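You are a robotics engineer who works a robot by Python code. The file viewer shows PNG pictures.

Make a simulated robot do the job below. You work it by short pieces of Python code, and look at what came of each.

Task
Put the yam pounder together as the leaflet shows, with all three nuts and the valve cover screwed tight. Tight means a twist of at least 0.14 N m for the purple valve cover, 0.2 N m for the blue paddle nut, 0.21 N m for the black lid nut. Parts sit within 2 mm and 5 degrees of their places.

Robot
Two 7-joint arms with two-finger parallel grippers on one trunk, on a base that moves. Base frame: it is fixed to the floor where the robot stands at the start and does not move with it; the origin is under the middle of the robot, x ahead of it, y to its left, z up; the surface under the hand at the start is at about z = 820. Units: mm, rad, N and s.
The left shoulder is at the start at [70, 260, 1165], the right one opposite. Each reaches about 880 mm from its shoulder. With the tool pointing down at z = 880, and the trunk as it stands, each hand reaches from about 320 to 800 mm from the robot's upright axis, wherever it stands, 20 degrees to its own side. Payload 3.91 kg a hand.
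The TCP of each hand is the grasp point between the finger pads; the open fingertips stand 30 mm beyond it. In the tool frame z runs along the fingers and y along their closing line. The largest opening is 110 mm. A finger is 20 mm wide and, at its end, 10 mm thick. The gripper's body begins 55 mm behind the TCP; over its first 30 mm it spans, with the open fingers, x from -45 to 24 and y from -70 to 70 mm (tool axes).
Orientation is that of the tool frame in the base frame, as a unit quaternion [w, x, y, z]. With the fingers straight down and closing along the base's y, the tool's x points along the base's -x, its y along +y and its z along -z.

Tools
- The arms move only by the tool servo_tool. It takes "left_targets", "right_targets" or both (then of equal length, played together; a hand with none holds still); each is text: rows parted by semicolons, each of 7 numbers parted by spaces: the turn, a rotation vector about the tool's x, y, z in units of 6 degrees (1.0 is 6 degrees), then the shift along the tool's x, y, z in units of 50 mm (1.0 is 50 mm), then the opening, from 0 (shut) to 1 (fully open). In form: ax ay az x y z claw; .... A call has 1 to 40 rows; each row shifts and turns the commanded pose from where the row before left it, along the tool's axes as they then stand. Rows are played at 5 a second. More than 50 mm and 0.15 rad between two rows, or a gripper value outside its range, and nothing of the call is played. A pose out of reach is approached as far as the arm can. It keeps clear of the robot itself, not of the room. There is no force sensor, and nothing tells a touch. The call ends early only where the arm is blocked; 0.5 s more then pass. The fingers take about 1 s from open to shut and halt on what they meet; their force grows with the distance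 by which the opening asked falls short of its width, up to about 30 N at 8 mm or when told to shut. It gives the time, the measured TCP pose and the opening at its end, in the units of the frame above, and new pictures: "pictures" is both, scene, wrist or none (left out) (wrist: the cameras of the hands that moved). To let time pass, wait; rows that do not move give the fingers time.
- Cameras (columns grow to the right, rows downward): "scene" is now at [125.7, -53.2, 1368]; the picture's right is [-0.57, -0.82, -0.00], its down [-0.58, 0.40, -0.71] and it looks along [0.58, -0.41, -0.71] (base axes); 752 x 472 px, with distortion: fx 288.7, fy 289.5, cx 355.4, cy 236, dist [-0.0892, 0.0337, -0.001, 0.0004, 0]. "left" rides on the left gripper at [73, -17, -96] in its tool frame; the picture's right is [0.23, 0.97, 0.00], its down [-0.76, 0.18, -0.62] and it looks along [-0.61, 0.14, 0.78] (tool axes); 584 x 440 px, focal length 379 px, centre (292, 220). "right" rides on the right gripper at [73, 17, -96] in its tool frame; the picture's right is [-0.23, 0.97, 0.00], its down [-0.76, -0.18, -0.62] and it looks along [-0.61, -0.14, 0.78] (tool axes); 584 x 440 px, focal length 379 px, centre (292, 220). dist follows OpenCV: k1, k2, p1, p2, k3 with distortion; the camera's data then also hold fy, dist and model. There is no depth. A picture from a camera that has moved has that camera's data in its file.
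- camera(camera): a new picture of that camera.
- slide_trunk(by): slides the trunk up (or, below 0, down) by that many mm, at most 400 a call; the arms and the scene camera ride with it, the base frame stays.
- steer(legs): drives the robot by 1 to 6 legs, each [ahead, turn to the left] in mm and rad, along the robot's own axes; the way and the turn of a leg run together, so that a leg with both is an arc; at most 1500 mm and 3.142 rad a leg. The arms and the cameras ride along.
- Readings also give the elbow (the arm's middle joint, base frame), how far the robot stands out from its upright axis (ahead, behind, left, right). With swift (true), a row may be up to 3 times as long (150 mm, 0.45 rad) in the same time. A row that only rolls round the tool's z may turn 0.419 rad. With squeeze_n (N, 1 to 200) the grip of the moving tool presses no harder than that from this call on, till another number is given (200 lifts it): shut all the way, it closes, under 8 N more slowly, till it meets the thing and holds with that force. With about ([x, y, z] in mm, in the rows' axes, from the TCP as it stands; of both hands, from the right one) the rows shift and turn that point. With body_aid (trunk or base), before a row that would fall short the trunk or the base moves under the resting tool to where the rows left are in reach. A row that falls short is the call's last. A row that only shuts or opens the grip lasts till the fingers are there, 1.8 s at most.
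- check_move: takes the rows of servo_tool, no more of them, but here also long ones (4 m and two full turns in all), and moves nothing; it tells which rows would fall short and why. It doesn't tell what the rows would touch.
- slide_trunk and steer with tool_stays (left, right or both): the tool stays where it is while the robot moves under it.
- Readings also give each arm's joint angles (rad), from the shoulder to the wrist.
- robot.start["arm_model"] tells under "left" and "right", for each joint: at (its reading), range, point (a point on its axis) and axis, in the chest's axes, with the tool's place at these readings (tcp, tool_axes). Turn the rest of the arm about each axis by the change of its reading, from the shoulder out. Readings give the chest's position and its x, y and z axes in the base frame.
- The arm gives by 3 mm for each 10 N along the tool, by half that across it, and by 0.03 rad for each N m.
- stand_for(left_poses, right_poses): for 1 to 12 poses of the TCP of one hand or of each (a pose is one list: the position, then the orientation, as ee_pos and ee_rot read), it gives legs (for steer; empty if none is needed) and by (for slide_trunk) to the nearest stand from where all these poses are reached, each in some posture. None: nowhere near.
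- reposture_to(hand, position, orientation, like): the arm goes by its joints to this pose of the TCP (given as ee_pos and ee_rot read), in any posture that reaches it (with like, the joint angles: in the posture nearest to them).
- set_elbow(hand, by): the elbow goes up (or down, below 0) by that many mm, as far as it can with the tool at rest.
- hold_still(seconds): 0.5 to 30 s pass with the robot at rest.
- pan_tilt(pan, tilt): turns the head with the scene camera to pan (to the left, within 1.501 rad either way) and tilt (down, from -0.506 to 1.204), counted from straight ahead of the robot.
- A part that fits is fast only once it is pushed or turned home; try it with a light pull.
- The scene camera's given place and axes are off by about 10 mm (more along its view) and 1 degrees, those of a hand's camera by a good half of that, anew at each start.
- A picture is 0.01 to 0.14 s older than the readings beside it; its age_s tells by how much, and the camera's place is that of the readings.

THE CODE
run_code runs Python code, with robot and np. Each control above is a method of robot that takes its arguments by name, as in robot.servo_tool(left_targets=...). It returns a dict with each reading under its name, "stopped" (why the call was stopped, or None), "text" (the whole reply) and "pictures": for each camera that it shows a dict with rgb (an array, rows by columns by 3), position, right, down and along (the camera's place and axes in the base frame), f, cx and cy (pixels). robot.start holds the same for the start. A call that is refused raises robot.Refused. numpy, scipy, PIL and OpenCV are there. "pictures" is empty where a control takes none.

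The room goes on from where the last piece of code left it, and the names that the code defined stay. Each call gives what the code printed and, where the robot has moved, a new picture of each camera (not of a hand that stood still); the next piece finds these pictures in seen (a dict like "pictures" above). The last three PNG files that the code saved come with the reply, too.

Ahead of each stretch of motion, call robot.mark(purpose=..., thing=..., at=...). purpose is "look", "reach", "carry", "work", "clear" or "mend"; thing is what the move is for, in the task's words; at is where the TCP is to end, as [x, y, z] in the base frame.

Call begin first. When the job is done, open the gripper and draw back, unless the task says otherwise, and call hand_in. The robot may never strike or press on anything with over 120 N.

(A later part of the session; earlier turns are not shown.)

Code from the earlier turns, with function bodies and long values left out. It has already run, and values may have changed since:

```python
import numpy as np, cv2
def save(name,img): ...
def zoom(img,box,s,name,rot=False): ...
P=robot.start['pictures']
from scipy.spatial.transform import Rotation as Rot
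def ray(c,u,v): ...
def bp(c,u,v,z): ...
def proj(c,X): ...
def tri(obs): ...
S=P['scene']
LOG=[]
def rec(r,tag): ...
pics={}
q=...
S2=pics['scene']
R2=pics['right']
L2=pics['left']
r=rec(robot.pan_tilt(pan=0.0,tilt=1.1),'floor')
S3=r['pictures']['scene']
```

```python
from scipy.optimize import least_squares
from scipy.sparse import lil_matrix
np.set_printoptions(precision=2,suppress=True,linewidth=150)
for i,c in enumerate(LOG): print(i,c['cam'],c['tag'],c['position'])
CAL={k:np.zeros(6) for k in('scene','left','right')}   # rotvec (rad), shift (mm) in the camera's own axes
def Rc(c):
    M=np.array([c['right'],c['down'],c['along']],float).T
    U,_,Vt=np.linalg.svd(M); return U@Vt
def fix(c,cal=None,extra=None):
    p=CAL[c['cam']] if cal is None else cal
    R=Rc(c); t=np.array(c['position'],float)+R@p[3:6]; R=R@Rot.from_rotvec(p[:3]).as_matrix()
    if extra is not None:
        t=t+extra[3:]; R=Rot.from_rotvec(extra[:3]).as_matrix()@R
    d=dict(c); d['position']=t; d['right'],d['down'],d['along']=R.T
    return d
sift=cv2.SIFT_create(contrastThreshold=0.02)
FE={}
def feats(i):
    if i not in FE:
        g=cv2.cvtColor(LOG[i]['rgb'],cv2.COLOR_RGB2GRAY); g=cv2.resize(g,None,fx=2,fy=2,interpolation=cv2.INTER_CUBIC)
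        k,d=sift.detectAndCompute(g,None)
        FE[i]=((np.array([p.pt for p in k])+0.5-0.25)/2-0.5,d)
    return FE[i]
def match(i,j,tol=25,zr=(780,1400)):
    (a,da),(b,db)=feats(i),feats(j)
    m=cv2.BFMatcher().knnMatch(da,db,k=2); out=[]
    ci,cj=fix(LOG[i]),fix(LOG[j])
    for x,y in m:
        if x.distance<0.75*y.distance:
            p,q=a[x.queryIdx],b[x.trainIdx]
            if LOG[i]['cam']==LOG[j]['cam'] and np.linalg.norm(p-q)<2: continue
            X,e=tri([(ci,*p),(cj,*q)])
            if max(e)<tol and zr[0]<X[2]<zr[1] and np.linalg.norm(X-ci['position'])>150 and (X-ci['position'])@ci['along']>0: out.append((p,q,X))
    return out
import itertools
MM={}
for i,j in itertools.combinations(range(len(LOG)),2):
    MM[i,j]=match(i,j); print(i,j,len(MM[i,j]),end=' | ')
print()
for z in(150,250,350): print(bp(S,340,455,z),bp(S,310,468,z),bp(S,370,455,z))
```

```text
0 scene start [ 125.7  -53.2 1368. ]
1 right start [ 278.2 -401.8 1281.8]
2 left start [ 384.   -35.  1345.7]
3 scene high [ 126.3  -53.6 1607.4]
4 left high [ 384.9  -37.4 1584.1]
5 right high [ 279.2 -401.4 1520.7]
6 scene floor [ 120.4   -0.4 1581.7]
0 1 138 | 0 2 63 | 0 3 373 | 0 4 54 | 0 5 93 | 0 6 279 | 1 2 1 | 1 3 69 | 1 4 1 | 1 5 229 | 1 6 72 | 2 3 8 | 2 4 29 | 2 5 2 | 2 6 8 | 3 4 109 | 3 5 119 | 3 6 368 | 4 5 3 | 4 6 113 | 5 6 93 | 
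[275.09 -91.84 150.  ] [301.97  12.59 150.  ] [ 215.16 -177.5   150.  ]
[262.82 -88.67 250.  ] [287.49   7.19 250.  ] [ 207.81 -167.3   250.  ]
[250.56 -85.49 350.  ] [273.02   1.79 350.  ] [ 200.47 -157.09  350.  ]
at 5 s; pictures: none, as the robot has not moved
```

```python
def normpts(c,uv):
    uv=np.atleast_2d(np.array(uv,float))
    if c.get('dist') is not None:
        K=np.array([[c['f'],0,c['cx']],[0,c.get('fy',c['f']),c['cy']],[0,0,1.]])
        return cv2.undistortPointsIter(uv[:,None,:],K,np.array(c['dist'],float),None,None,(3,50,1e-9))[:,0]
    return (uv-[c['cx'],c['cy']])/c['f']
def build_tracks(pairs):
    par={}
    def find(a):
        while par.setdefault(a,a)!=a:
            par[a]=par[par[a]]; a=par[a]
        return a
    for (i,j),ms in pairs.items():
        for p,q,X in ms:
            a=(i,round(p[0],1),round(p[1],1)); b=(j,round(q[0],1),round(q[1],1)); par[find(a)]=find(b)
    T={}
    for a in list(par): T.setdefault(find(a),[]).append(a)
    return [t for t in T.values() if len({a[0] for a in t})==len(t)]
PRI={'scene':[.012]*3+[7,7,12],'left':[.007]*3+[4,4,6],'right':[.007]*3+[4,4,6]}
def BA(tracks,sig_pose=(.002,.7),verbose=True,extra_res=None,w=None,x0=None,sp=None):
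    ids=sorted({a[0] for t in tracks for a in t}); ix={i:k for k,i in enumerate(ids)}
    ti=np.array([k for k,t in enumerate(tracks) for a in t]); ci=np.array([ix[a[0]] for t in tracks for a in t])
    uv=np.array([a[1:3] for t in tracks for a in t]); nm=np.zeros_like(uv)
    for i in ids: nm[ci==ix[i]]=normpts(LOG[i],uv[ci==ix[i]])
    nh=np.c_[nm,np.ones(len(nm))]; fs=np.array([LOG[i]['f'] for i in ids])[ci]
    ww=np.ones(len(ti)) if w is None else np.array(w)[ti]
    names=['scene','left','right']; R0=np.array([Rc(LOG[i]) for i in ids]); t0=np.array([LOG[i]['position'] for i in ids]); cn=np.array([names.index(LOG[i]['cam']) for i in ids])
    sg=np.array([[ (sp or {}).get(i,sig_pose)[0]]*3+[(sp or {}).get(i,sig_pose)[1]]*3 for i in ids]); pr=np.array([PRI[n] for n in names])
    def geom(x):
        C=x[:18].reshape(3,6)*pr; E=x[18:].reshape(-1,6)*sg
        R=Rot.from_rotvec(E[:,:3]).as_matrix()@R0@Rot.from_rotvec(C[cn,:3]).as_matrix()
        t=t0+np.einsum('nij,nj->ni',R0,C[cn,3:])+E[:,3:]
        d=np.einsum('nij,nj->ni',R[ci],nh); d/=np.linalg.norm(d,axis=1)[:,None]
        M=np.eye(3)-d[:,:,None]*d[:,None,:]; wt=np.ones(len(d))
        for it in range(2):
            A=np.zeros((len(tracks),3,3)); b=np.zeros((len(tracks),3))
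            np.add.at(A,ti,M*wt[:,None,None]); np.add.at(b,ti,np.einsum('nij,nj->ni',M,t[ci])*wt[:,None])
            X=np.linalg.solve(A+1e-12*np.eye(3),b[...,None])[...,0]
            Y=np.einsum('nji,nj->ni',R[ci],X[ti]-t[ci]); wt=(fs/np.maximum(np.abs(Y[:,2]),50))**2
        e=(Y[:,:2]/Y[:,2:]-nm)*fs[:,None]
        return C,E,X,e
    def res(x):
        C,E,X,e=geom(x); e=e/0.4; n=np.linalg.norm(e,axis=1)+1e-9
        e=e*(np.sqrt(2.25*np.log1p(n*n/2.25))/n*ww)[:,None]
        out=[e.ravel(),x]
        if extra_res: out.append(extra_res(C,X))
        return np.concatenate(out)
    x=np.zeros(18+6*len(ids)); x[:18]=(np.array([CAL[n] for n in names])/pr).ravel()
    s=least_squares(res,x,method='trf',max_nfev=60)
    C,E,X,e=geom(s.x); n=np.linalg.norm(e,axis=1)
    cov=np.linalg.inv(s.jac.T@s.jac); sd=np.sqrt(np.diag(cov))[:18].reshape(3,6)*pr
    if verbose:
        print('tracks',len(tracks),'median px',np.median(n).round(3),'inl',(n<1).mean().round(2))
        for k,nn in enumerate(names): print(nn,np.degrees(C[k,:3]),C[k,3:],' sd',np.degrees(sd[k,:3]),sd[k,3:])
    te=np.zeros(len(tracks)); np.maximum.at(te,ti,n)
    return dict(zip(names,C)),{i:E[ix[i]] for i in ids},X,te
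TR=build_tracks(MM)
C,E,X,te=BA(TR)
CAL.update(C)
TR=[t for t,e in zip(TR,te) if e<2]
C,E,X,te=BA(TR); CAL.update(C); EX=dict(E)
def cam(i): return fix(LOG[i],extra=EX.get(i))
for i in E: print(i,np.degrees(E[i][:3]),E[i][3:])
def T3(*obs): 
    X,e=tri([(cam(i),u,v) for i,u,v in obs]); return X,e
for n,obs in dict(
 tFL=[(0,199,357),(3,235.3,394),(6,329.5,246)],
 tBL=[(0,216,181),(3,236.6,233),(6,388,111),(5,461,250),(4,199,216)],
 tBR=[(3,461,194),(5,69,214)],
 purple=[(0,324.6,278),(3,330.5,328.5),(1,491,73),(5,431,27)],
 red=[(0,232,233),(3,254.3,284.5),(2,207,182),(4,226,121)],
 lidear=[(0,281,215.5),(3,293.3,269),(5,421,162),(4,162,100),(1,462,237)],
 shaft=[(0,378,137),(3,373.5,202),(5,266,232)],
 teal=[(0,541,224),(3,508.5,275.5),(5,45,3),(6,645.5,300.5)],
 leafTL=[(0,350.3,153.5),(3,351.3,239),(1,458,285),(5,395,144)],
 leafTR=[(0,533.5,132),(3,496.5,214),(5,54,107),(6,701,226)],
 leafBL=[(0,368,296),(1,431,11),(3,364,342.5),(6,453,268)],
 leafBR=[(0,528,258),(3,494,309),(6,603,317.5)],
 foot=[(0,347,236),(3,347.5,288),(6,463.5,214)],
 ).items(): print(n,T3(*obs))
```

```text
tracks 1225 median px 0.178 inl 0.83
scene [-0.97  0.55 -0.13] [-3.13  3.9   1.62]  sd [0.14 0.17 0.2 ] [1.75 1.99 2.65]
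left [-0.06  0.32 -0.37] [-1.22  1.16  2.3 ]  sd [0.17 0.21 0.19] [2.14 2.59 2.45]
right [-0.3   0.03  0.14] [-0.72 -0.96 -4.78]  sd [0.16 0.19 0.2 ] [2.07 2.2  2.8 ]
tracks 1042 median px 0.138 inl 0.97
scene [-0.91  0.62 -0.08] [-3.44  3.58  2.21]  sd [0.14 0.17 0.2 ] [1.75 2.   2.65]
left [-0.15  0.14 -0.37] [-0.34  0.41  2.17]  sd [0.17 0.21 0.19] [2.16 2.61 2.46]
right [-0.38  0.12  0.16] [-1.55 -0.64 -5.9 ]  sd [0.16 0.19 0.2 ] [2.09 2.21 2.81]
0 [ 0.   -0.03 -0.02] [-0.26  0.38  0.19]
1 [ 0.03 -0.   -0.08] [0.01 0.5  0.29]
2 [ 0.03 -0.06  0.  ] [ 0.11 -0.76 -0.47]
3 [-0.    0.06 -0.  ] [ 0.34 -0.12  0.1 ]
4 [-0.04  0.05  0.03] [-0.08  0.76  0.45]
5 [-0.02 -0.03  0.07] [-0.08 -0.53 -0.24]
6 [0.01 0.   0.01] [-0.04 -0.23 -0.32]
tFL (array([454.22,  68.88, 836.67]), [0.8, 3.8, 3.6])
tBL (array([1022.31, -129.86,  819.67]), [1.9, 1.7, 3.3, 2.9, 0.8])
tBR (array([  682.38, -1026.54,   829.48]), [2.2, 2.2])
purple (array([ 463.81, -213.22,  853.67]), [0.8, 1.6, 3.1, 0.9])
red (array([745.54, -94.19, 828.4 ]), [0.1, 2.3, 2.6, 0.4])
lidear (array([ 727.83, -227.89,  834.14]), [1.7, 1.5, 1.1, 2.3, 1.1])
shaft (array([ 723.72, -556.77,  972.6 ]), [0.9, 1.7, 2.3])
teal (array([ 290.24, -815.66,  823.73]), [1.3, 1.5, 3.2, 0.9])
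leafTL (array([ 526.91, -325.7 , 1088.41]), [1.9, 4.1, 1.9, 1.4])
leafTR (array([ 383.08, -719.21, 1084.99]), [1.4, 2.3, 2.2, 1.0])
leafBL (array([ 386.76, -273.41,  830.65]), [1.4, 0.6, 1.0, 2.1])
leafBR (array([ 239.89, -659.95,  833.88]), [1.5, 3.2, 4.6])
foot (array([ 564.32, -338.36,  825.54]), [0.9, 1.0, 1.6])
at 5 s; pictures: none, as the robot has not moved
```

```python
TH=-0.349
def setframe(th):
    global TH,NV,UV
    TH=th; NV=np.array([np.cos(th),np.sin(th),0]); UV=np.array([np.sin(th),-np.cos(th),0])
setframe(TH)
def W(n,u,z): return n*NV+u*UV+np.array([0,0,z],float)
def NU(X): X=np.array(X,float); return np.array([X@NV,X@UV,X[2]])
def q2R(q): q=np.array(q,float); return Rot.from_quat([q[1],q[2],q[3],q[0]]).as_matrix()
def R2q(R): q=Rot.from_matrix(R).as_quat(); return [float(q[3]),float(q[0]),float(q[1]),float(q[2])]
RD=np.diag([-1.,1,-1])
def Rz(a): return Rot.from_rotvec([0,0,a]).as_matrix()
def down(yaw_deg):  # yaw 0: camera on the robot's side of the hand, looking into the table; positive: anticlockwise from above
    return Rz(TH+np.radians(yaw_deg))@RD
def yaw_of(R): 
    x=-R[:,0]; return (np.degrees(np.arctan2(x[1],x[0])-TH)+180)%360-180
def rowtxt(p0,R0,p1,R1,g):
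    rv=Rot.from_matrix(R0.T@R1).as_rotvec()/np.radians(6); t=R0.T@(p1-p0)/50
    return ' '.join('%.5f'%v for v in [*rv,*t,g])
ST=r
def pose(h,s=None):
    s=s or ST; return np.array(s[h+'_ee_pos'],float),q2R(s[h+'_ee_rot'])
def chk(h,wps):
    p,R=pose(h); rows=[]
    for p1,R1 in wps: rows.append(rowtxt(p,R,np.array(p1,float),R1,1)); p,R=np.array(p1,float),R1
    return robot.check_move(**{h+'_targets':';'.join(rows)})
q=chk('right',[(W(600,400,1300),down(0))]); print(q)
q=chk('right',[(W(871,276,1000),down(0))]); print(q['text'])
ps=lambda n,u,z,y=0:[*map(float,W(n,u,z)),*R2q(down(y))]
print(robot.stand_for(left_poses=[ps(871,276,960),ps(871,276,1060),ps(737,-167,850)],right_poses=[ps(871,276,960),ps(871,276,1060),ps(556,661,850)]))
print(robot.stand_for(right_poses=[ps(871,276,960),ps(871,276,1060),ps(556,661,850)]))
```

```text
{'stopped': None, 'text': 'every row is in reach', 'every row is in reach': '', 'pictures': {}}
right hand would fall short: row 1 (row 1: joint 1, 2 at its end (1 is at the shoulder); short by 183.0 mm and 0.105 rad; no clear posture reaches the last pose from here; it does with the base 100.0 mm ahead and 0.0 to the left and the trunk moved by -150.0; with body_aid the robot looks for a place from which the rows are in reach)
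{'stopped': None, 'text': 'legs: [[0.0, -0.785], [424.3, 0.0], [0.0, 0.262]]\nby: 0.0', 'legs': [[0.0, -0.785], [424.3, 0.0], [0.0, 0.262]], 'by': 0.0, 'pictures': {}}
{'stopped': None, 'text': 'legs: [[0.0, -0.785], [212.1, 0.0], [0.0, 0.785]]\nby: -100.0', 'legs': [[0.0, -0.785], [212.1, 0.0], [0.0, 0.785]], 'by': -100.0, 'pictures': {}}
at 5 s; pictures: scene
```

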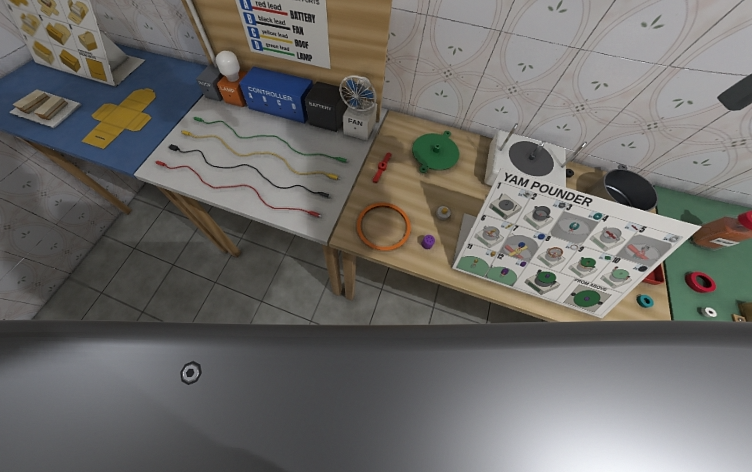

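```python
def Rfrom(z,y):
    z=np.array(z,float);z/=np.linalg.norm(z);y=np.array(y,float);y-=z*(y@z);y/=np.linalg.norm(y);return np.array([np.cross(y,z),y,z]).T
for h,sg in(('left',1),('right',-1)):
  for z in(700,850,1000):
    wps=[((450,sg*300,1100),RD),((330,sg*200,z),RD),((0,sg*0,z),RD),((-100,0,z),RD)]
    print(h,z,chk(h,wps)['text'][:420]);print()
```

```text
left 700 left hand would fall short: row 1, 2, 3, 4 (row 1: joint 3, 7 at its end (1 is at the shoulder); short by 184.0 mm and 0.0 rad; no clear posture reaches the last pose from here; it does with the base -200.0 mm ahead and 0.0 to the left; with body_aid the robot looks for a place from which the rows are in reach)

left 850 left hand would fall short: row 1, 2, 3, 4 (row 1: joint 3, 7 at its end (1 is at the shoulder); short by 184.0 mm and 0.0 rad; no clear posture reaches the last pose from here; it does with the base 200.0 mm ahead and 0.0 to the left; with body_aid the robot looks for a place from which the rows are in reach)

left 1000 left hand would fall short: row 1, 2, 3, 4 (row 1: joint 3, 7 at its end (1 is at the shoulder); short by 184.0 mm and 0.0 rad; no clear posture reaches the last pose from here; it does with the base -300.0 mm ahead and 0.0 to the left; with body_aid the robot looks for a place from which the rows are in reach)

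right 700 right hand would fall short: row 2, 3, 4 (row 2: joint 1, 2 at its end (1 is at the shoulder); short by 413.0 mm and 0.0 rad; no clear posture reaches the last pose from here; it does with the base -200.0 mm ahead and 0.0 to the left; with body_aid the robot looks for a place from which the rows are in reach)

right 850 right hand would fall short: row 2, 3, 4 (row 2: joint 1, 2 at its end (1 is at the shoulder); short by 278.0 mm and 0.0 rad; no clear posture reaches the last pose from here; it does with the base 200.0 mm ahead and 0.0 to the left; with body_aid the robot looks for a place from which the rows are in reach)

right 1000 right hand would fall short: row 2, 3, 4 (row 2: joint 1, 2 at its end (1 is at the shoulder); short by 164.0 mm and 0.0 rad; no clear posture reaches the last pose from here; it does with the base -600.0 mm ahead and 0.0 to the left; with body_aid the robot looks for a place from which the rows are in reach)
at 5 s; pictures: scene
```

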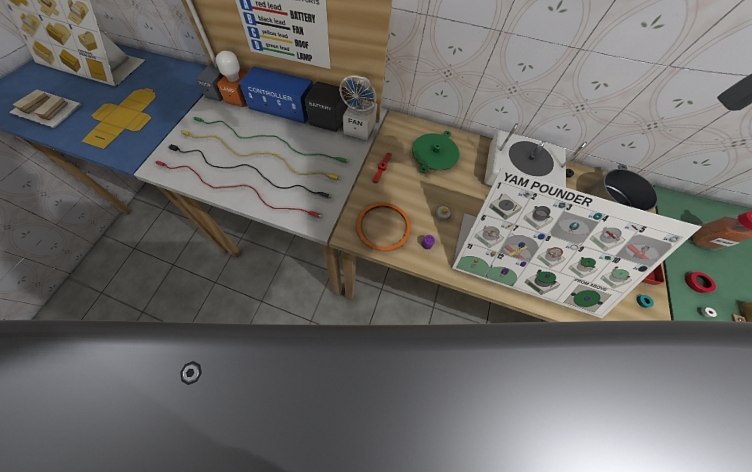

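```python
AM=robot.start['arm_model']
def _rod(a,t):
    K=np.array([[0,-a[2],a[1]],[a[2],0,-a[0]],[-a[1],a[0],0]]); return np.eye(3)+np.sin(t)*K+(1-np.cos(t))*K@K
MOD={}
for h in AM:
    m=AM[h]; ax=np.array(m['axis']); ax/=np.linalg.norm(ax,axis=1)[:,None]
    Rt=np.array(m['tool_axes']).T; U,_,Vt=np.linalg.svd(Rt)
    MOD[h]=dict(at=np.array(m['at']),rng=np.array(m['range']),pt=np.array(m['point']),ax=ax,tcp=np.array(m['tcp']),R=U@Vt)
def fk(h,q):
    m=MOD[h];R=np.eye(3);t=np.zeros(3);pts=[];axs=[]
    for k in range(7):
        pts.append(R@m['pt'][k]+t);axs.append(R@m['ax'][k])
        Rk=_rod(m['ax'][k],q[k]-m['at'][k]); t=t+R@(m['pt'][k]-Rk@m['pt'][k]); R=R@Rk
    return R@m['tcp']+t,R@m['R'],np.array(pts),np.array(axs)
def jac(h,q):
    p,R,pts,axs=fk(h,q); return p,R,pts,np.vstack([np.cross(axs,p-pts).T/300,axs.T])
def ik(h,p,R,q0,it=60,mar=0.02):
    q=np.array(q0,float);lo,hi=MOD[h]['rng'].T;lo=lo+mar;hi=hi-mar
    for i in range(it):
        p1,R1,pts,J=jac(h,q); e=np.r_[(p-p1)/300,Rot.from_matrix(R@R1.T).as_rotvec()]
        if np.linalg.norm(e)<3e-4: return q,True
        free=np.ones(7,bool)
        for _ in range(3):
            Jf=J*free; dq=Jf.T@np.linalg.solve(Jf@Jf.T+1e-3*np.eye(6),e)
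            bad=((q<=lo+1e-9)&(dq<0))|((q>=hi-1e-9)&(dq>0))
            if not bad.any(): break
            free&=~bad
        dq*=min(1,0.4/(np.abs(dq).max()+1e-9)); q=np.clip(q+dq,lo,hi)
    return q,False
def stance(n,u,dh,z): return W(n,u,z),Rz(TH+np.radians(dh))
def chest(s=None):
    s=s or ST; return np.array(s['chest position']),np.array(s['chest axes']).T
rs=np.random.RandomState(0)
def sols(h,p,R,ch,N=60):
    c,Rch=ch; pl=Rch.T@(p-c); Rl=Rch.T@R; out=[]; lo,hi=MOD[h]['rng'].T
    for k in range(N):
        q,ok=ik(h,pl,Rl,lo+(hi-lo)*rs.rand(7))
        if ok: out.append(q)
    return out
def links(h,q,ch):
    c,Rch=ch; p,R,pts,_=fk(h,q); return np.array([Rch@x+c for x in list(pts)+[p]])
# leaflet as a rectangle in table coordinates
LEAF=dict(n0=456,n1=607,z0=822,z1=1090,u0=122,u1=548)
def dleaf(X):
    X=np.atleast_2d(X); a=np.c_[X@NV,X@UV,X[:,2]]; L=LEAF
    d=np.array([L['n1']-L['n0'],L['z1']-L['z0']],float); t=np.clip(((a[:,0]-L['n0'])*d[0]+(a[:,2]-L['z0'])*d[1])/(d@d),0,1)
    c=np.c_[L['n0']+t*d[0],np.clip(a[:,1],L['u0'],L['u1']),L['z0']+t*d[1]]
    return np.linalg.norm(a-c,axis=1)
def armclear(h,q,ch):
    L=links(h,q,ch); t=np.linspace(0,1,12)[:,None]
    return min(dleaf(L[a]+(L[b]-L[a])*t).min() for a,b in((1,3),(3,4),(4,5),(5,6)))
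for h in('left','right'):
    print(h,links(h,ST[h+'_joint angles'],chest())[[3,7]],ST[h+'_elbow'],ST[h+'_ee_pos'])
    print(fk(h,np.zeros(7))[2],fk(h,np.zeros(7))[3],fk(h,np.zeros(7))[:2])
for n in(900,950,1000,1100,1200):
    q=robot.stand_for(left_poses=[ps(n,276,1000)],right_poses=[ps(n,276,1000)]); 
    x=np.zeros(3);a=0
    for d,t in (q['legs'] or []) if q and q.get('legs') is not None else []:
        x+=d*np.array([np.cos(a),np.sin(a),0]); a+=t
    print(n,q['text'].replace('\n',' '),NU(x),np.degrees(a-TH))
```

```text
left [[ 243.04  174.68 1731.05]
 [ 456.89  -19.35 1487.86]] [243.1, 177.4, 1732.1] [456.7, -19.1, 1489.4]
[[  69.9   188.      0.  ]
 [  69.91  260.4    -0.03]
 [  70.    260.41 -113.57]
 [ 101.1   260.29 -378.46]
 [  70.12  260.29 -610.58]
 [  70.12  260.19 -688.03]
 [  70.13  260.19 -743.03]] [[ 0. -1.  0.]
 [ 1.  0.  0.]
 [-0.  0.  1.]
 [-0. -1.  0.]
 [ 1. -0.  0.]
 [-0. -1.  0.]
 [-0.  0.  1.]] (array([  70.15,  260.14, -878.03]), array([[-1.,  0.,  0.],
       [ 0.,  1., -0.],
       [-0., -0., -1.]]))
right [[  98.95 -486.   1708.09]
 [ 349.85 -419.06 1424.57]] [98.2, -484.3, 1711.0] [350.3, -419.2, 1425.6]
[[  69.9  -187.5     0.1 ]
 [  69.9  -259.9     0.1 ]
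 [  69.85 -259.97 -113.47]
 [ 101.   -259.95 -378.36]
 [  70.14 -260.01 -610.48]
 [  70.12 -259.99 -687.94]
 [  70.15 -260.   -742.94]] [[ 0. -1.  0.]
 [-1.  0. -0.]
 [ 0. -0. -1.]
 [-0. -1.  0.]
 [-1. -0. -0.]
 [ 0. -1.  0.]
 [ 0. -0. -1.]] (array([  70.18, -260.01, -877.94]), array([[-1.,  0.,  0.],
       [ 0.,  1., -0.],
       [-0., -0., -1.]]))
900 legs: [[0.0, -0.785], [424.3, 0.0], [0.0, 0.262]] by: -100.0 [384.61 179.19   0.  ] -9.969465635276327
950 legs: [[0.0, -0.983], [540.8, 0.0], [0.0, 0.721]] by: 0.0 [435.7  320.35   0.  ] 4.98473281763816
1000 legs: [[0.0, -0.983], [540.8, 0.0], [0.0, 0.721]] by: -100.0 [435.7  320.35   0.  ] 4.98473281763816
1100 legs: None by: None [0. 0. 0.] 19.99622705006573
1200 legs: None by: None [0. 0. 0.] 19.99622705006573
at 5 s; pictures: scene
```

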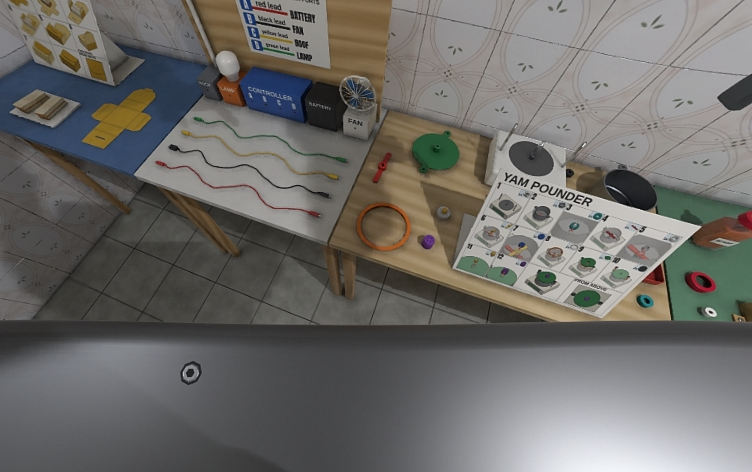

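```python
import time
t0=time.time()
def probe(h,p,R):
    t=chk(h,[(p,R)])['text']
    if 'every row' in t: return 'O'
    if 'no clear posture' in t: return 'x'
    return 'p'
for z in(650,820,950,1100,1200,1300):
    line=[]
    for x in(250,200,150,100,50,0,-50,-100):
        R=Rfrom([0,0.3,-1] if z<900 else([0,1,-.6] if z<1150 else [-0.6,1,0]),[1,0,0] if z<1150 else [0,0,1]); p=np.array([x,0,z],float)
        k=len(sols('right',p,R,chest(),N=8))
        line.append('%d:%s%d'%(x,probe('right',p,R),k))
    print(z,line)
print(time.time()-t0)
print(chk('right',[(np.array([0,0,820.]),Rfrom([0,0.3,-1],[1,0,0]))])['text'])
```

```text
650 ['250:p5', '200:p5', '150:p3', '100:p3', '50:p2', '0:x5', '-50:x4', '-100:x5']
820 ['250:p4', '200:p4', '150:p4', '100:p5', '50:p4', '0:x3', '-50:x6', '-100:x2']
950 ['250:p1', '200:p1', '150:p2', '100:p2', '50:p1', '0:x3', '-50:x1', '-100:x3']
1100 ['250:p4', '200:p0', '150:p0', '100:p0', '50:p0', '0:p0', '-50:p0', '-100:p0']
1200 ['250:p3', '200:p1', '150:p2', '100:p0', '50:p0', '0:p0', '-50:p0', '-100:p0']
1300 ['250:p1', '200:p0', '150:p0', '100:p0', '50:p0', '0:p0', '-50:p0', '-100:p0']
49.97513270378113
right hand would fall short: row 1 (row 1: joint 2, 7 at its end (1 is at the shoulder); short by 716.0 mm and 1.396 rad; no clear posture reaches the last pose from here; it does with the base -100.0 mm ahead and 0.0 to the left; with body_aid the robot looks for a place from which the rows are in reach)
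at 5 s; pictures: scene
```

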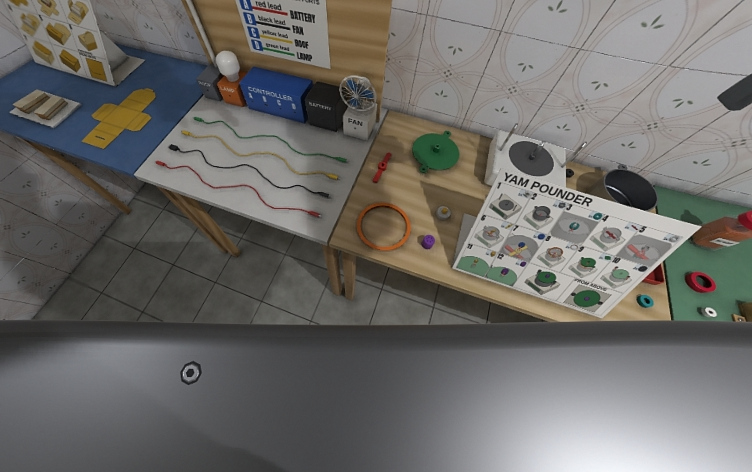

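```python
def B(i,u,v,z): return NU(bp(cam(i),u,v,z))
print('spacer',B(4,45,16.5,832),B(5,315,139,832))
print('yellow tip',B(5,239,132,826))
print('nut',B(5,195,206,836))
print('bowl hole',B(5,129,169,823))
print('lid boss',NU(T3((5,400,203),(3,295,244.5),(0,284,189))[0]))
print('weight',NU(T3((0,324.4,241.5),(3,330,294.5),(2,72,41),(4,136,6))[0]))
print('gasket',B(0,263,296,826),B(3,282.5,343,826),B(6,383.5,226.5,826))
print('studL',NU(T3((0,345,129.5),(3,346.5,198.5),(5,316.5,247.5),(6,517,123.5))[0]))
print('studR',NU(T3((0,410.5,121.5),(3,401,189.5),(5,212,238.5),(6,586,143.5))[0]))
print('shaft base',NU(T3((3,373,215.5),(5,267,209),(6,532,157))[0]))
print('bowl ear far',NU(T3((3,435,192.5),(6,622.5,167))[0]))
print('tray',B(5,27,42,845),B(5,42,90,845))
def best(h,p,R,ch,N=14):
    out=[]
    lo,hi=MOD[h]['rng'].T
    for q in sols(h,p,R,ch,N):
        out.append((armclear(h,q,ch),min((q-lo)[:6].min(),(hi-q)[:6].min()),q))
    out=[o for o in out if o[1]>0.1]
    return max(out,key=lambda o:min(o[0],130)+20*o[1]) if out else None
keys=[('right','bowl',(860,520,900),0),('right','shaft',(871,276,930),0),('right','shaftHi',(871,276,1130),0),('right','teal',(552,667,850),0),('right','yellow',(700,330,850),90),
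('left','red',(733,-166,850),0),('left','purple',(509,42,860),-90),('left','spacer',(715,200,850),-90),('left','shaft',(871,276,930),0),('left','shaftHi',(871,276,1130),0)]
for n0,z in((320,1250),(320,1350),(270,1250),(270,1350)):
    ch=stance(n0,276,0,z); print('stance',n0,z)
    for h,nm,p,y in keys:
        b=best(h,W(*p),down(y),ch,N=25)
        print('  ',h,nm,None if b is None else (round(b[0]),round(b[1],2),b[2],NU(links(h,b[2],ch)[3]).round()))
```

```text
spacer [733.72 193.31 832.  ] [737.99 193.25 832.  ]
yellow tip [743.51 345.55 826.  ]
nut [932.22 437.86 836.  ]
bowl hole [858.56 577.02 823.  ]
lid boss [856.93 -13.48 852.  ]
weight [625.26  62.74 843.22]
gasket [516.52 -96.54 826.  ] [515.27 -96.14 826.  ] [517.48 -94.34 826.  ]
studL [ 869.38  179.26 1007.45]
studR [ 864.86  371.47 1011.03]
shaft base [865.12 275.75 911.87]
bowl ear far [931.69 555.39 913.56]
tray [612.39 699.78 845.  ] [693.31 698.5  845.  ]
stance 320 1250
   right bowl (178, np.float64(0.24), array([ 1.59,  0.52, -1.92,  1.62, -1.23, -0.  ,  2.66]), array([ 732.,  700., 1245.]))
   right shaft None
   right shaftHi None
   right teal None
   right yellow (103, np.float64(0.13), array([ 1.4 ,  0.11, -1.87,  1.94, -1.34, -0.27,  1.82]), array([ 762.,  547., 1175.]))
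   left red (288, np.float64(0.31), array([ 1.44,  1.12, -1.91,  1.89, -1.15, -0.2 ,  2.32]), array([ 579., -312., 1215.]))
   left purple None
   left spacer (116, np.float64(0.33), array([ 1.52,  0.12, -2.05,  1.95, -1.13, -0.22,  1.79]), array([ 768.,   -4., 1218.]))
   left shaft (187, np.float64(0.27), array([ 1.66, -0.09, -1.98,  1.26, -1.19,  0.22,  2.94]), array([ 764.,   78., 1272.]))
   left shaftHi (258, np.float64(0.22), array([ 2.09, -0.09, -2.  ,  1.31, -1.24,  0.62,  2.97]), array([ 721.,   79., 1425.]))
stance 320 1350
   right bowl (222, np.float64(0.32), array([ 1.35,  0.48, -1.87,  1.42, -1.15, -0.13,  2.51]), array([ 728.,  686., 1265.]))
   right shaft (240, np.float64(0.23), array([ 1.54, -0.17, -2.23,  1.12, -0.96,  0.23,  2.95]), array([ 758.,  448., 1318.]))
   right shaftHi (317, np.float64(0.14), array([ 2.11, -0.2 , -2.43,  1.46, -0.63,  0.62, -2.98]), array([ 717.,  440., 1518.]))
   right teal (119, np.float64(0.33), array([ 0.54,  1.21, -1.41,  2.18, -1.  , -0.72,  2.3 ]), array([ 478.,  879., 1213.]))
   right yellow (106, np.float64(0.14), array([ 1.1 ,  0.13, -1.8 ,  1.67, -1.32, -0.49,  1.52]), array([ 725.,  556., 1173.]))
   left red (318, np.float64(0.24), array([ 0.76,  1.02, -1.21,  1.62, -1.22, -0.41,  2.02]), array([ 552., -292., 1196.]))
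   left purple (89, np.float64(0.15), array([-0.6 ,  0.04, -0.09,  2.37, -0.11, -1.77, -1.37]), array([ 202.,    4., 1020.]))
   left spacer (119, np.float64(0.31), array([ 1.22,  0.15, -1.97,  1.69, -1.16, -0.39,  1.52]), array([ 741.,  -14., 1210.]))
   left shaft (242, np.float64(0.24), array([ 1.52, -0.16, -2.18,  1.11, -1.  ,  0.21,  2.92]), array([ 758.,  102., 1313.]))
   left shaftHi (317, np.float64(0.13), array([ 2.11, -0.2 , -2.43,  1.46, -0.63,  0.62, -2.98]), array([ 716.,  112., 1518.]))
stance 270 1250
   right bowl (175, np.float64(0.23), array([ 1.57,  0.44, -1.91,  1.36, -1.24,  0.07,  2.5 ]), array([ 695.,  671., 1240.]))
   right shaft (167, np.float64(0.22), array([ 1.63, -0.18, -2.04,  0.92, -1.22,  0.33,  2.72]), array([ 707.,  441., 1259.]))
   right shaftHi (259, np.float64(0.19), array([ 2.06, -0.21, -2.15,  0.99, -1.26,  0.77,  2.75]), array([ 671.,  432., 1405.]))
   right teal None
   right yellow (99, np.float64(0.33), array([ 1.52,  0.08, -2.02,  1.79, -1.14, -0.14,  1.68]), array([ 718.,  540., 1217.]))
   left red None
   left purple None
   left spacer (113, np.float64(0.41), array([ 1.57,  0.12, -2.09,  1.79, -1.06, -0.11,  1.64]), array([ 719.,   -3., 1233.]))
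   left shaft (170, np.float64(0.22), array([ 1.63, -0.18, -2.03,  0.91, -1.23,  0.32,  2.71]), array([ 707.,  111., 1258.]))
   left shaftHi None
stance 270 1350
   right bowl (222, np.float64(0.43), array([ 1.46,  0.35, -2.14,  1.2 , -0.97,  0.11,  2.49]), array([ 701.,  639., 1294.]))
   right shaft (200, np.float64(0.14), array([ 1.41, -0.26, -2.08,  0.63, -1.16,  0.27,  2.56]), array([ 691.,  412., 1276.]))
   right shaftHi (317, np.float64(0.22), array([ 1.91, -0.18, -2.2 ,  1.09, -1.08,  0.61,  2.89]), array([ 693.,  442., 1455.]))
   right teal (119, np.float64(0.4), array([ 0.71,  1.15, -1.47,  2.08, -1.07, -0.62,  2.33]), array([ 462.,  868., 1212.]))
   right yellow (104, np.float64(0.28), array([ 1.2 ,  0.11, -1.89,  1.52, -1.19, -0.35,  1.4 ]), array([ 690.,  547., 1204.]))
   left red (318, np.float64(0.41), array([ 1.36,  0.88, -2.16,  1.51, -0.81, -0.09,  2.21]), array([ 592., -259., 1279.]))
   left purple (89, np.float64(0.16), array([-0.45, -0.1 ,  0.05,  2.29, -0.26, -1.85, -1.41]), array([205.,  54., 997.]))
   left spacer (119, np.float64(0.25), array([ 1.18,  0.17, -1.84,  1.5 , -1.21, -0.36,  1.32]), array([ 687.,  -17., 1199.]))
   left shaft (186, np.float64(0.13), array([ 1.34, -0.27, -1.85,  0.48, -1.28,  0.09,  2.37]), array([ 685.,  147., 1262.]))
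   left shaftHi (317, np.float64(0.23), array([ 1.87, -0.17, -2.1 ,  1.04, -1.2 ,  0.54,  2.81]), array([ 697.,  107., 1442.]))
at 5 s; pictures: none, as the robot has not moved
```

```python
def family(h,p,R,ch,q0=None,N=12,step=0.06):
    c,Rch=ch; pl=Rch.T@(p-c); Rl=Rch.T@R; lo,hi=MOD[h]['rng'].T
    seeds=[]
    if q0 is not None:
        q,ok=ik(h,pl,Rl,q0,it=150)
        if ok: seeds.append(q)
    else: seeds=sols(h,p,R,ch,N)
    out=[]
    for s in seeds:
        if any(np.abs(s-o).max()<0.1 for o in out): continue
        out.append(s)
        for sg in(1,-1):
            q=s.copy(); last=None
            for k in range(80):
                v=np.linalg.svd(jac(h,q)[3])[2][-1]
                v=v*sg if last is None else v*np.sign(v@last)
                last=v; qn=q+step*v
                if (qn<lo+.02).any() or (qn>hi-.02).any(): break
                q,ok=ik(h,pl,Rl,qn,it=8)
                if not ok: break
                out.append(q)
    return out
def marg(h,q): lo,hi=MOD[h]['rng'].T; return min((q-lo)[:6].min(),(hi-q)[:6].min())
NOM=np.array([1.3,.5,-1.9,1.5,-1.1,-.1,0])
def best(h,p,R,ch):
    out=[]
    for j7 in(-2,0,2):
        q0=NOM.copy(); q0[6]=j7
        out=family(h,p,R,ch,q0)
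        if out: break
    if not out: return None
    q=max(out,key=lambda q:marg(h,q)); return round(marg(h,q),2),round(armclear(h,q,ch)),q,NU(links(h,q,ch)[3]).round()
keys=[('right','bowl',(860,520,900),90),('right','shaft',(867,276,930),90),('right','shaftHi',(867,276,1130),90),('right','teal',(552,667,850),90),('right','yellow',(720,330,850),90),('right','nut',(932,438,850),90),
('left','red',(733,-166,850),-90),('left','purple',(509,42,860),-90),('left','weight',(625,62,865),-90),('left','gasket',(516,-160,850),-90),('left','spacer',(735,193,850),-90),('left','lid',(857,-13,870),-90)]
for n0,z in((320,1400),(290,1400),(290,1350)):
    ch=stance(n0,276,0,z); print('stance',n0,z)
    for h,nm,p,y in keys: print('  ',h,nm,best(h,W(*p),down(y),ch))
```

```text
stance 320 1400
   right bowl (np.float64(0.49), 244, array([ 1.33,  0.42, -2.04,  1.31, -0.97, -0.08,  0.92]), array([ 733.,  664., 1300.]))
   right shaft (np.float64(0.26), 228, array([ 1.28, -0.14, -1.88,  0.88, -1.19, -0.06,  1.06]), array([ 742.,  453., 1285.]))
   right shaftHi (np.float64(0.32), 313, array([ 1.81, -0.08, -2.03,  1.35, -1.15,  0.33,  1.45]), array([ 758.,  476., 1474.]))
   right teal (np.float64(0.5), 119, array([ 0.19,  1.11, -1.06,  2.02, -0.96, -0.75,  0.5 ]), array([ 442.,  863., 1215.]))
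   right yellow (np.float64(0.45), 123, array([ 1.19,  0.05, -2.11,  1.49, -0.99, -0.34,  1.45]), array([ 736.,  528., 1243.]))
   right nut (np.float64(0.43), 117, array([ 0.85,  0.03, -0.48,  0.47, -0.9 , -1.09, -0.42]), array([ 692.,  531., 1170.]))
   left red (np.float64(0.65), 318, array([ 1.09,  0.95, -1.91,  1.53, -0.82, -0.24,  0.53]), array([ 601., -275., 1277.]))
   left purple (np.float64(0.32), 89, array([ 0.85,  0.6 , -2.05,  2.19, -1.13, -0.99,  1.51]), array([ 627., -175., 1173.]))
   left weight (np.float64(0.46), 68, array([ 1.11,  0.51, -2.11,  2.  , -0.99, -0.66,  1.39]), array([ 690., -147., 1235.]))
   left gasket (np.float64(0.51), 283, array([-0.33,  1.11, -0.47,  2.  , -0.95, -0.73,  0.22]), array([ 358., -317., 1219.]))
   left spacer (np.float64(0.47), 137, array([ 1.18,  0.13, -2.06,  1.5 , -1.  , -0.35,  1.36]), array([ 734.,   -6., 1241.]))
   left lid (np.float64(0.53), 286, array([ 1.25,  0.49, -1.99,  1.23, -0.94, -0.09,  0.78]), array([ 716., -136., 1277.]))
stance 290 1400
   right bowl (np.float64(0.51), 231, array([ 1.33,  0.36, -2.06,  1.16, -0.96,  0.01,  0.86]), array([ 710.,  642., 1300.]))
   right shaft (np.float64(0.2), 146, array([ 0.99, -0.21, -0.71,  0.49, -1.27, -1.07,  0.24]), array([ 678.,  439., 1218.]))
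   right shaftHi (np.float64(0.28), 313, array([ 1.78, -0.12, -2.05,  1.18, -1.17,  0.39,  1.33]), array([ 727.,  462., 1464.]))
   right teal (np.float64(0.55), 119, array([ 0.5 ,  1.11, -1.39,  1.97, -0.91, -0.67,  0.57]), array([ 459.,  861., 1231.]))
   right yellow (np.float64(0.45), 123, array([ 1.17,  0.06, -2.04,  1.38, -1.02, -0.31,  1.34]), array([ 704.,  529., 1239.]))
   right nut (np.float64(0.33), 104, array([ 0.86, -0.07, -0.24,  0.37, -0.38, -1.2 , -1.01]), array([ 665.,  504., 1176.]))
   left red (np.float64(0.64), 318, array([ 1.12,  0.89, -1.93,  1.42, -0.83, -0.18,  0.52]), array([ 590., -260., 1276.]))
   left purple (np.float64(0.36), 89, array([ 0.91,  0.61, -2.03,  2.15, -1.09, -0.91,  1.44]), array([ 608., -179., 1188.]))
   left weight (np.float64(0.47), 68, array([ 1.13,  0.52, -2.06,  1.92, -1.  , -0.59,  1.32]), array([ 663., -149., 1241.]))
   left gasket (np.float64(0.55), 283, array([-0.  ,  1.18, -0.84,  1.96, -0.9 , -0.66,  0.33]), array([ 381., -325., 1234.]))
   left spacer (np.float64(0.49), 137, array([ 1.2 ,  0.11, -2.08,  1.39, -0.97, -0.27,  1.3 ]), array([ 708.,    1., 1249.]))
   left lid (np.float64(0.54), 274, array([ 1.25,  0.41, -2.02,  1.06, -0.93,  0.01,  0.72]), array([ 696., -111., 1276.]))
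stance 290 1350
   right bowl (np.float64(0.46), 230, array([ 1.45,  0.4 , -2.08,  1.3 , -1.01,  0.03,  0.94]), array([ 715.,  657., 1290.]))
   right shaft (np.float64(0.23), 204, array([ 1.4 , -0.17, -1.92,  0.83, -1.21,  0.08,  1.05]), array([ 720.,  443., 1275.]))
   right shaftHi (np.float64(0.28), 313, array([ 1.89, -0.12, -2.05,  1.21, -1.19,  0.48,  1.34]), array([ 718.,  462., 1452.]))
   right teal (np.float64(0.39), 119, array([ 0.6 ,  1.17, -1.38,  2.12, -1.07, -0.66,  0.75]), array([ 464.,  872., 1207.]))
   right yellow (np.float64(0.45), 122, array([ 1.33,  0.05, -2.12,  1.55, -1.01, -0.23,  1.51]), array([ 724.,  527., 1242.]))
   right nut (np.float64(0.41), 85, array([ 0.92,  0.  , -0.35,  0.46, -0.91, -1.22, -0.48]), array([ 679.,  527., 1145.]))
   left red (np.float64(0.56), 318, array([ 1.27,  0.95, -2.  ,  1.57, -0.89, -0.18,  0.6 ]), array([ 589., -275., 1265.]))
   left purple (np.float64(0.19), 78, array([ 1.21,  0.43, -2.38,  2.33, -1.  , -0.88,  1.77]), array([ 682., -122., 1203.]))
   left weight (np.float64(0.42), 68, array([ 1.29,  0.5 , -2.15,  2.08, -1.04, -0.55,  1.5 ]), array([ 687., -142., 1238.]))
   left gasket (np.float64(0.39), 283, array([-0.01,  1.25, -0.74,  2.12, -1.06, -0.65,  0.5 ]), array([ 382., -337., 1211.]))
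   left spacer (np.float64(0.45), 136, array([ 1.32,  0.13, -2.09,  1.55, -1.02, -0.24,  1.42]), array([ 723.,   -5., 1241.]))
   left lid (np.float64(0.48), 278, array([ 1.39,  0.46, -2.08,  1.24, -0.96,  0.02,  0.83]), array([ 702., -128., 1270.]))
at 5 s; pictures: none, as the robot has not moved
```

```python
g=W(322,282,0)-np.array([0.4,0.3,0]); a=np.arctan2(g[1],g[0]); d=np.hypot(g[0],g[1])
print(a,d,TH-a)
robot.mark(purpose='reach',thing='work place at the yam pounder',at=[float(v) for v in W(672,701,1425)])
r=robot.steer(legs=[[0,float(a)],[float(d),0],[0,float(TH-a)]]); print(r['text']); ST=r
rec(r,'stance')
def snap(*cams,tag=''):
    out=[]
    for k in cams:
        q=robot.camera(camera=k); q2=dict(ST); q2['pictures']=q['pictures']; rec(q2,tag); out.append(len(LOG)-1)
    return out
print(snap('left','right',tag='stance'))
print(NU([*r['robot x, y, heading'][:2],0]))
zoom(r['pictures']['scene']['rgb'],(120,60,620,340),3,'a.png')
```

```text
-1.069425928960753 428.0985766179051 0.7204259289607531
clock: 12.8
left_ee_pos: [623.7, -567.9, 1489.0]
left_ee_rot: [-0.001, 0.183, 0.983, 0.0]
left_width: 110.1
left_joint angles: [2.71, -0.161, -2.244, 1.426, -0.778, 1.227, -3.004]
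left_elbow: [491.9, -309.1, 1732.0]
right_ee_pos: [378.7, -902.1, 1426.0]
right_ee_rot: [0.001, 0.183, 0.983, 0.0]
right_width: 110.1
right_joint angles: [0.005, 2.484, 0.264, 2.133, -1.122, 0.859, 2.47]
right_elbow: [119.4, -871.6, 1708.4]
trunk travel left (down, up): [-915.0, 25.0]
robot x, y, heading: [202.7, -387.8, -0.371]
stands out: [502.0, 284.0, 325.0, 566.0]
chest position: [202.7, -385.3, 1404.8]
chest axes: [[0.9328, -0.3605, -0.0003], [0.3605, 0.9328, 0.0002], [0.0002, -0.0003, 1.0]]
head pan, tilt: [0.002, 1.098]
[8, 9]
[323.09 295.11   0.  ]
at 13 s; pictures: scene, right, left, a.png
```

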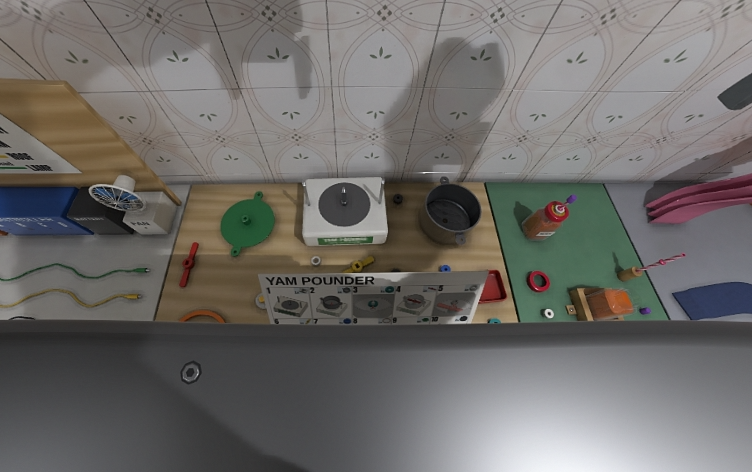

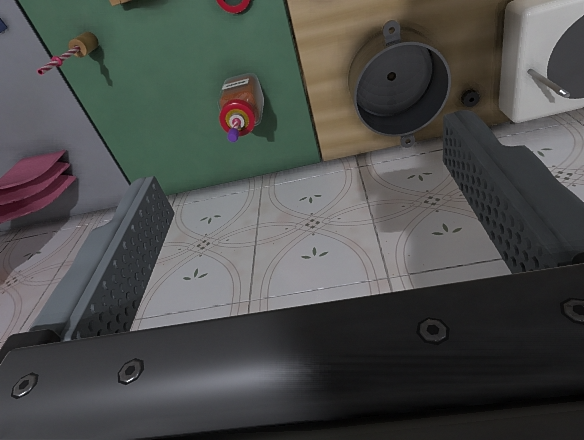

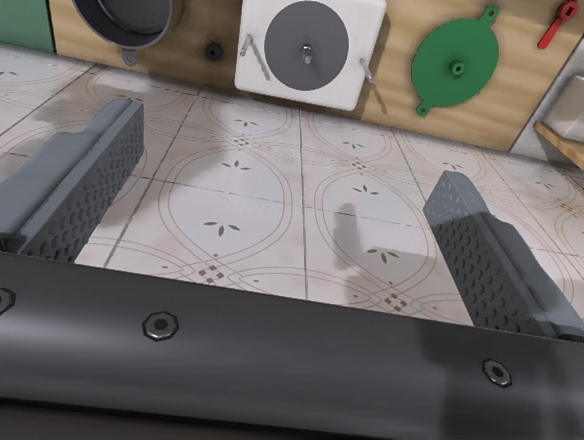

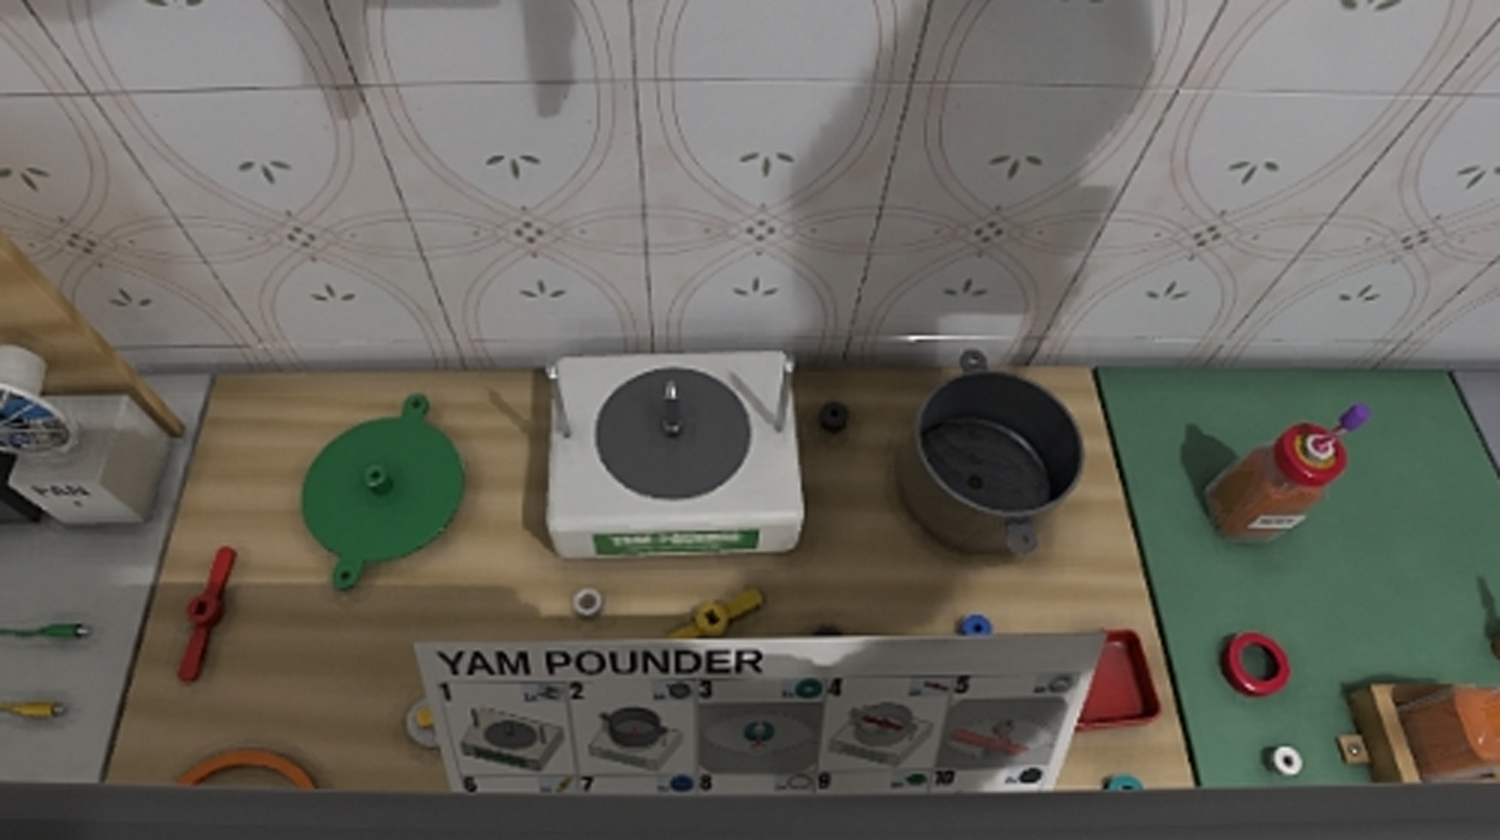

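```python
def addmatch(new,others=None,tol=8):
    for j in new:
        for i in (others if others is not None else range(j)):
            if i!=j and (min(i,j),max(i,j)) not in MM: MM[min(i,j),max(i,j)]=match(min(i,j),max(i,j),tol=tol)
addmatch([7,8,9])
print({k:len(v) for k,v in MM.items() if k[1]>=7})
TR=build_tracks(MM)
C,E,X,te=BA(TR); CAL.update(C)
TR=[t for t,e in zip(TR,te) if e<1.5]
C,E,X,te=BA(TR); CAL.update(C); EX=dict(E)
for i in E: print(i,np.degrees(E[i][:3]),E[i][3:])
Xn=np.array([NU(x) for x in X]); wl=Xn[(Xn[:,0]>980)&(Xn[:,0]<1060)&(Xn[:,2]>850)&(Xn[:,1]>-200)]
A=np.c_[np.ones(len(wl)),wl[:,1]-280,wl[:,2]-1000]
s=least_squares(lambda p:A@p-wl[:,0],[1010,0,0],loss='cauchy'); print('wall',len(wl),s.x*[1,1000,1000])
zoom(LOG[8]['rgb'],(190,0,410,130),6,'a.png',rot=True)
zoom(LOG[9]['rgb'],(330,0,584,160),6,'b.png',rot=True)
zoom(LOG[7]['rgb'],(290,165,500,285),7,'c.png')
```

```text
{(0, 7): 50, (1, 7): 30, (2, 7): 8, (3, 7): 94, (4, 7): 1, (5, 7): 109, (6, 7): 63, (0, 8): 1, (1, 8): 2, (2, 8): 0, (3, 8): 7, (4, 8): 0, (5, 8): 15, (6, 8): 1, (7, 8): 68, (0, 9): 3, (1, 9): 4, (2, 9): 0, (3, 9): 5, (4, 9): 0, (5, 9): 5, (6, 9): 1, (7, 9): 19, (8, 9): 3}
tracks 1458 median px 0.192 inl 0.84
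scene [-0.92  0.57 -0.05] [-3.23  4.73  2.06]  sd [0.11 0.1  0.1 ] [1.65 1.8  2.39]
left [-0.09  0.24 -0.22] [-1.06  1.06  1.92]  sd [0.14 0.12 0.11] [1.87 2.42 2.04]
right [-0.47  0.25  0.16] [-2.41 -1.99 -6.17]  sd [0.12 0.12 0.1 ] [1.71 2.05 2.15]
tracks 1227 median px 0.146 inl 0.98
scene [-0.86  0.62 -0.11] [-2.94  5.31  3.58]  sd [0.11 0.1  0.1 ] [1.65 1.81 2.4 ]
left [ 0.15  0.13 -0.26] [-0.89  3.79  2.77]  sd [0.15 0.12 0.11] [1.89 2.51 2.05]
right [-0.52  0.19  0.11] [-2.61 -2.14 -4.98]  sd [0.12 0.12 0.1 ] [1.71 2.05 2.16]
0 [ 0.01 -0.03 -0.02] [-0.14  0.23  0.12]
1 [ 0.    0.01 -0.09] [-0.15  0.56  0.01]
2 [-0.02 -0.01  0.04] [-0.02 -0.48 -0.02]
3 [-0.    0.04 -0.01] [0.16 0.01 0.21]
4 [-0.06 -0.    0.11] [0.04 0.51 0.  ]
5 [-0.    0.04  0.05] [-0.22 -0.67  0.03]
6 [-0.    0.02 -0.  ] [ 0.32 -0.16 -0.29]
7 [-0.   -0.01  0.03] [-0.34  0.12 -0.1 ]
8 [ 0.08 -0.01 -0.13] [ 0.08 -0.06  0.06]
9 [-0.02 -0.09  0.04] [ 0.27 -0.04 -0.03]
wall 90 [1011.34   -3.11    1.46]
at 13 s; pictures: a.png, b.png, c.png
```

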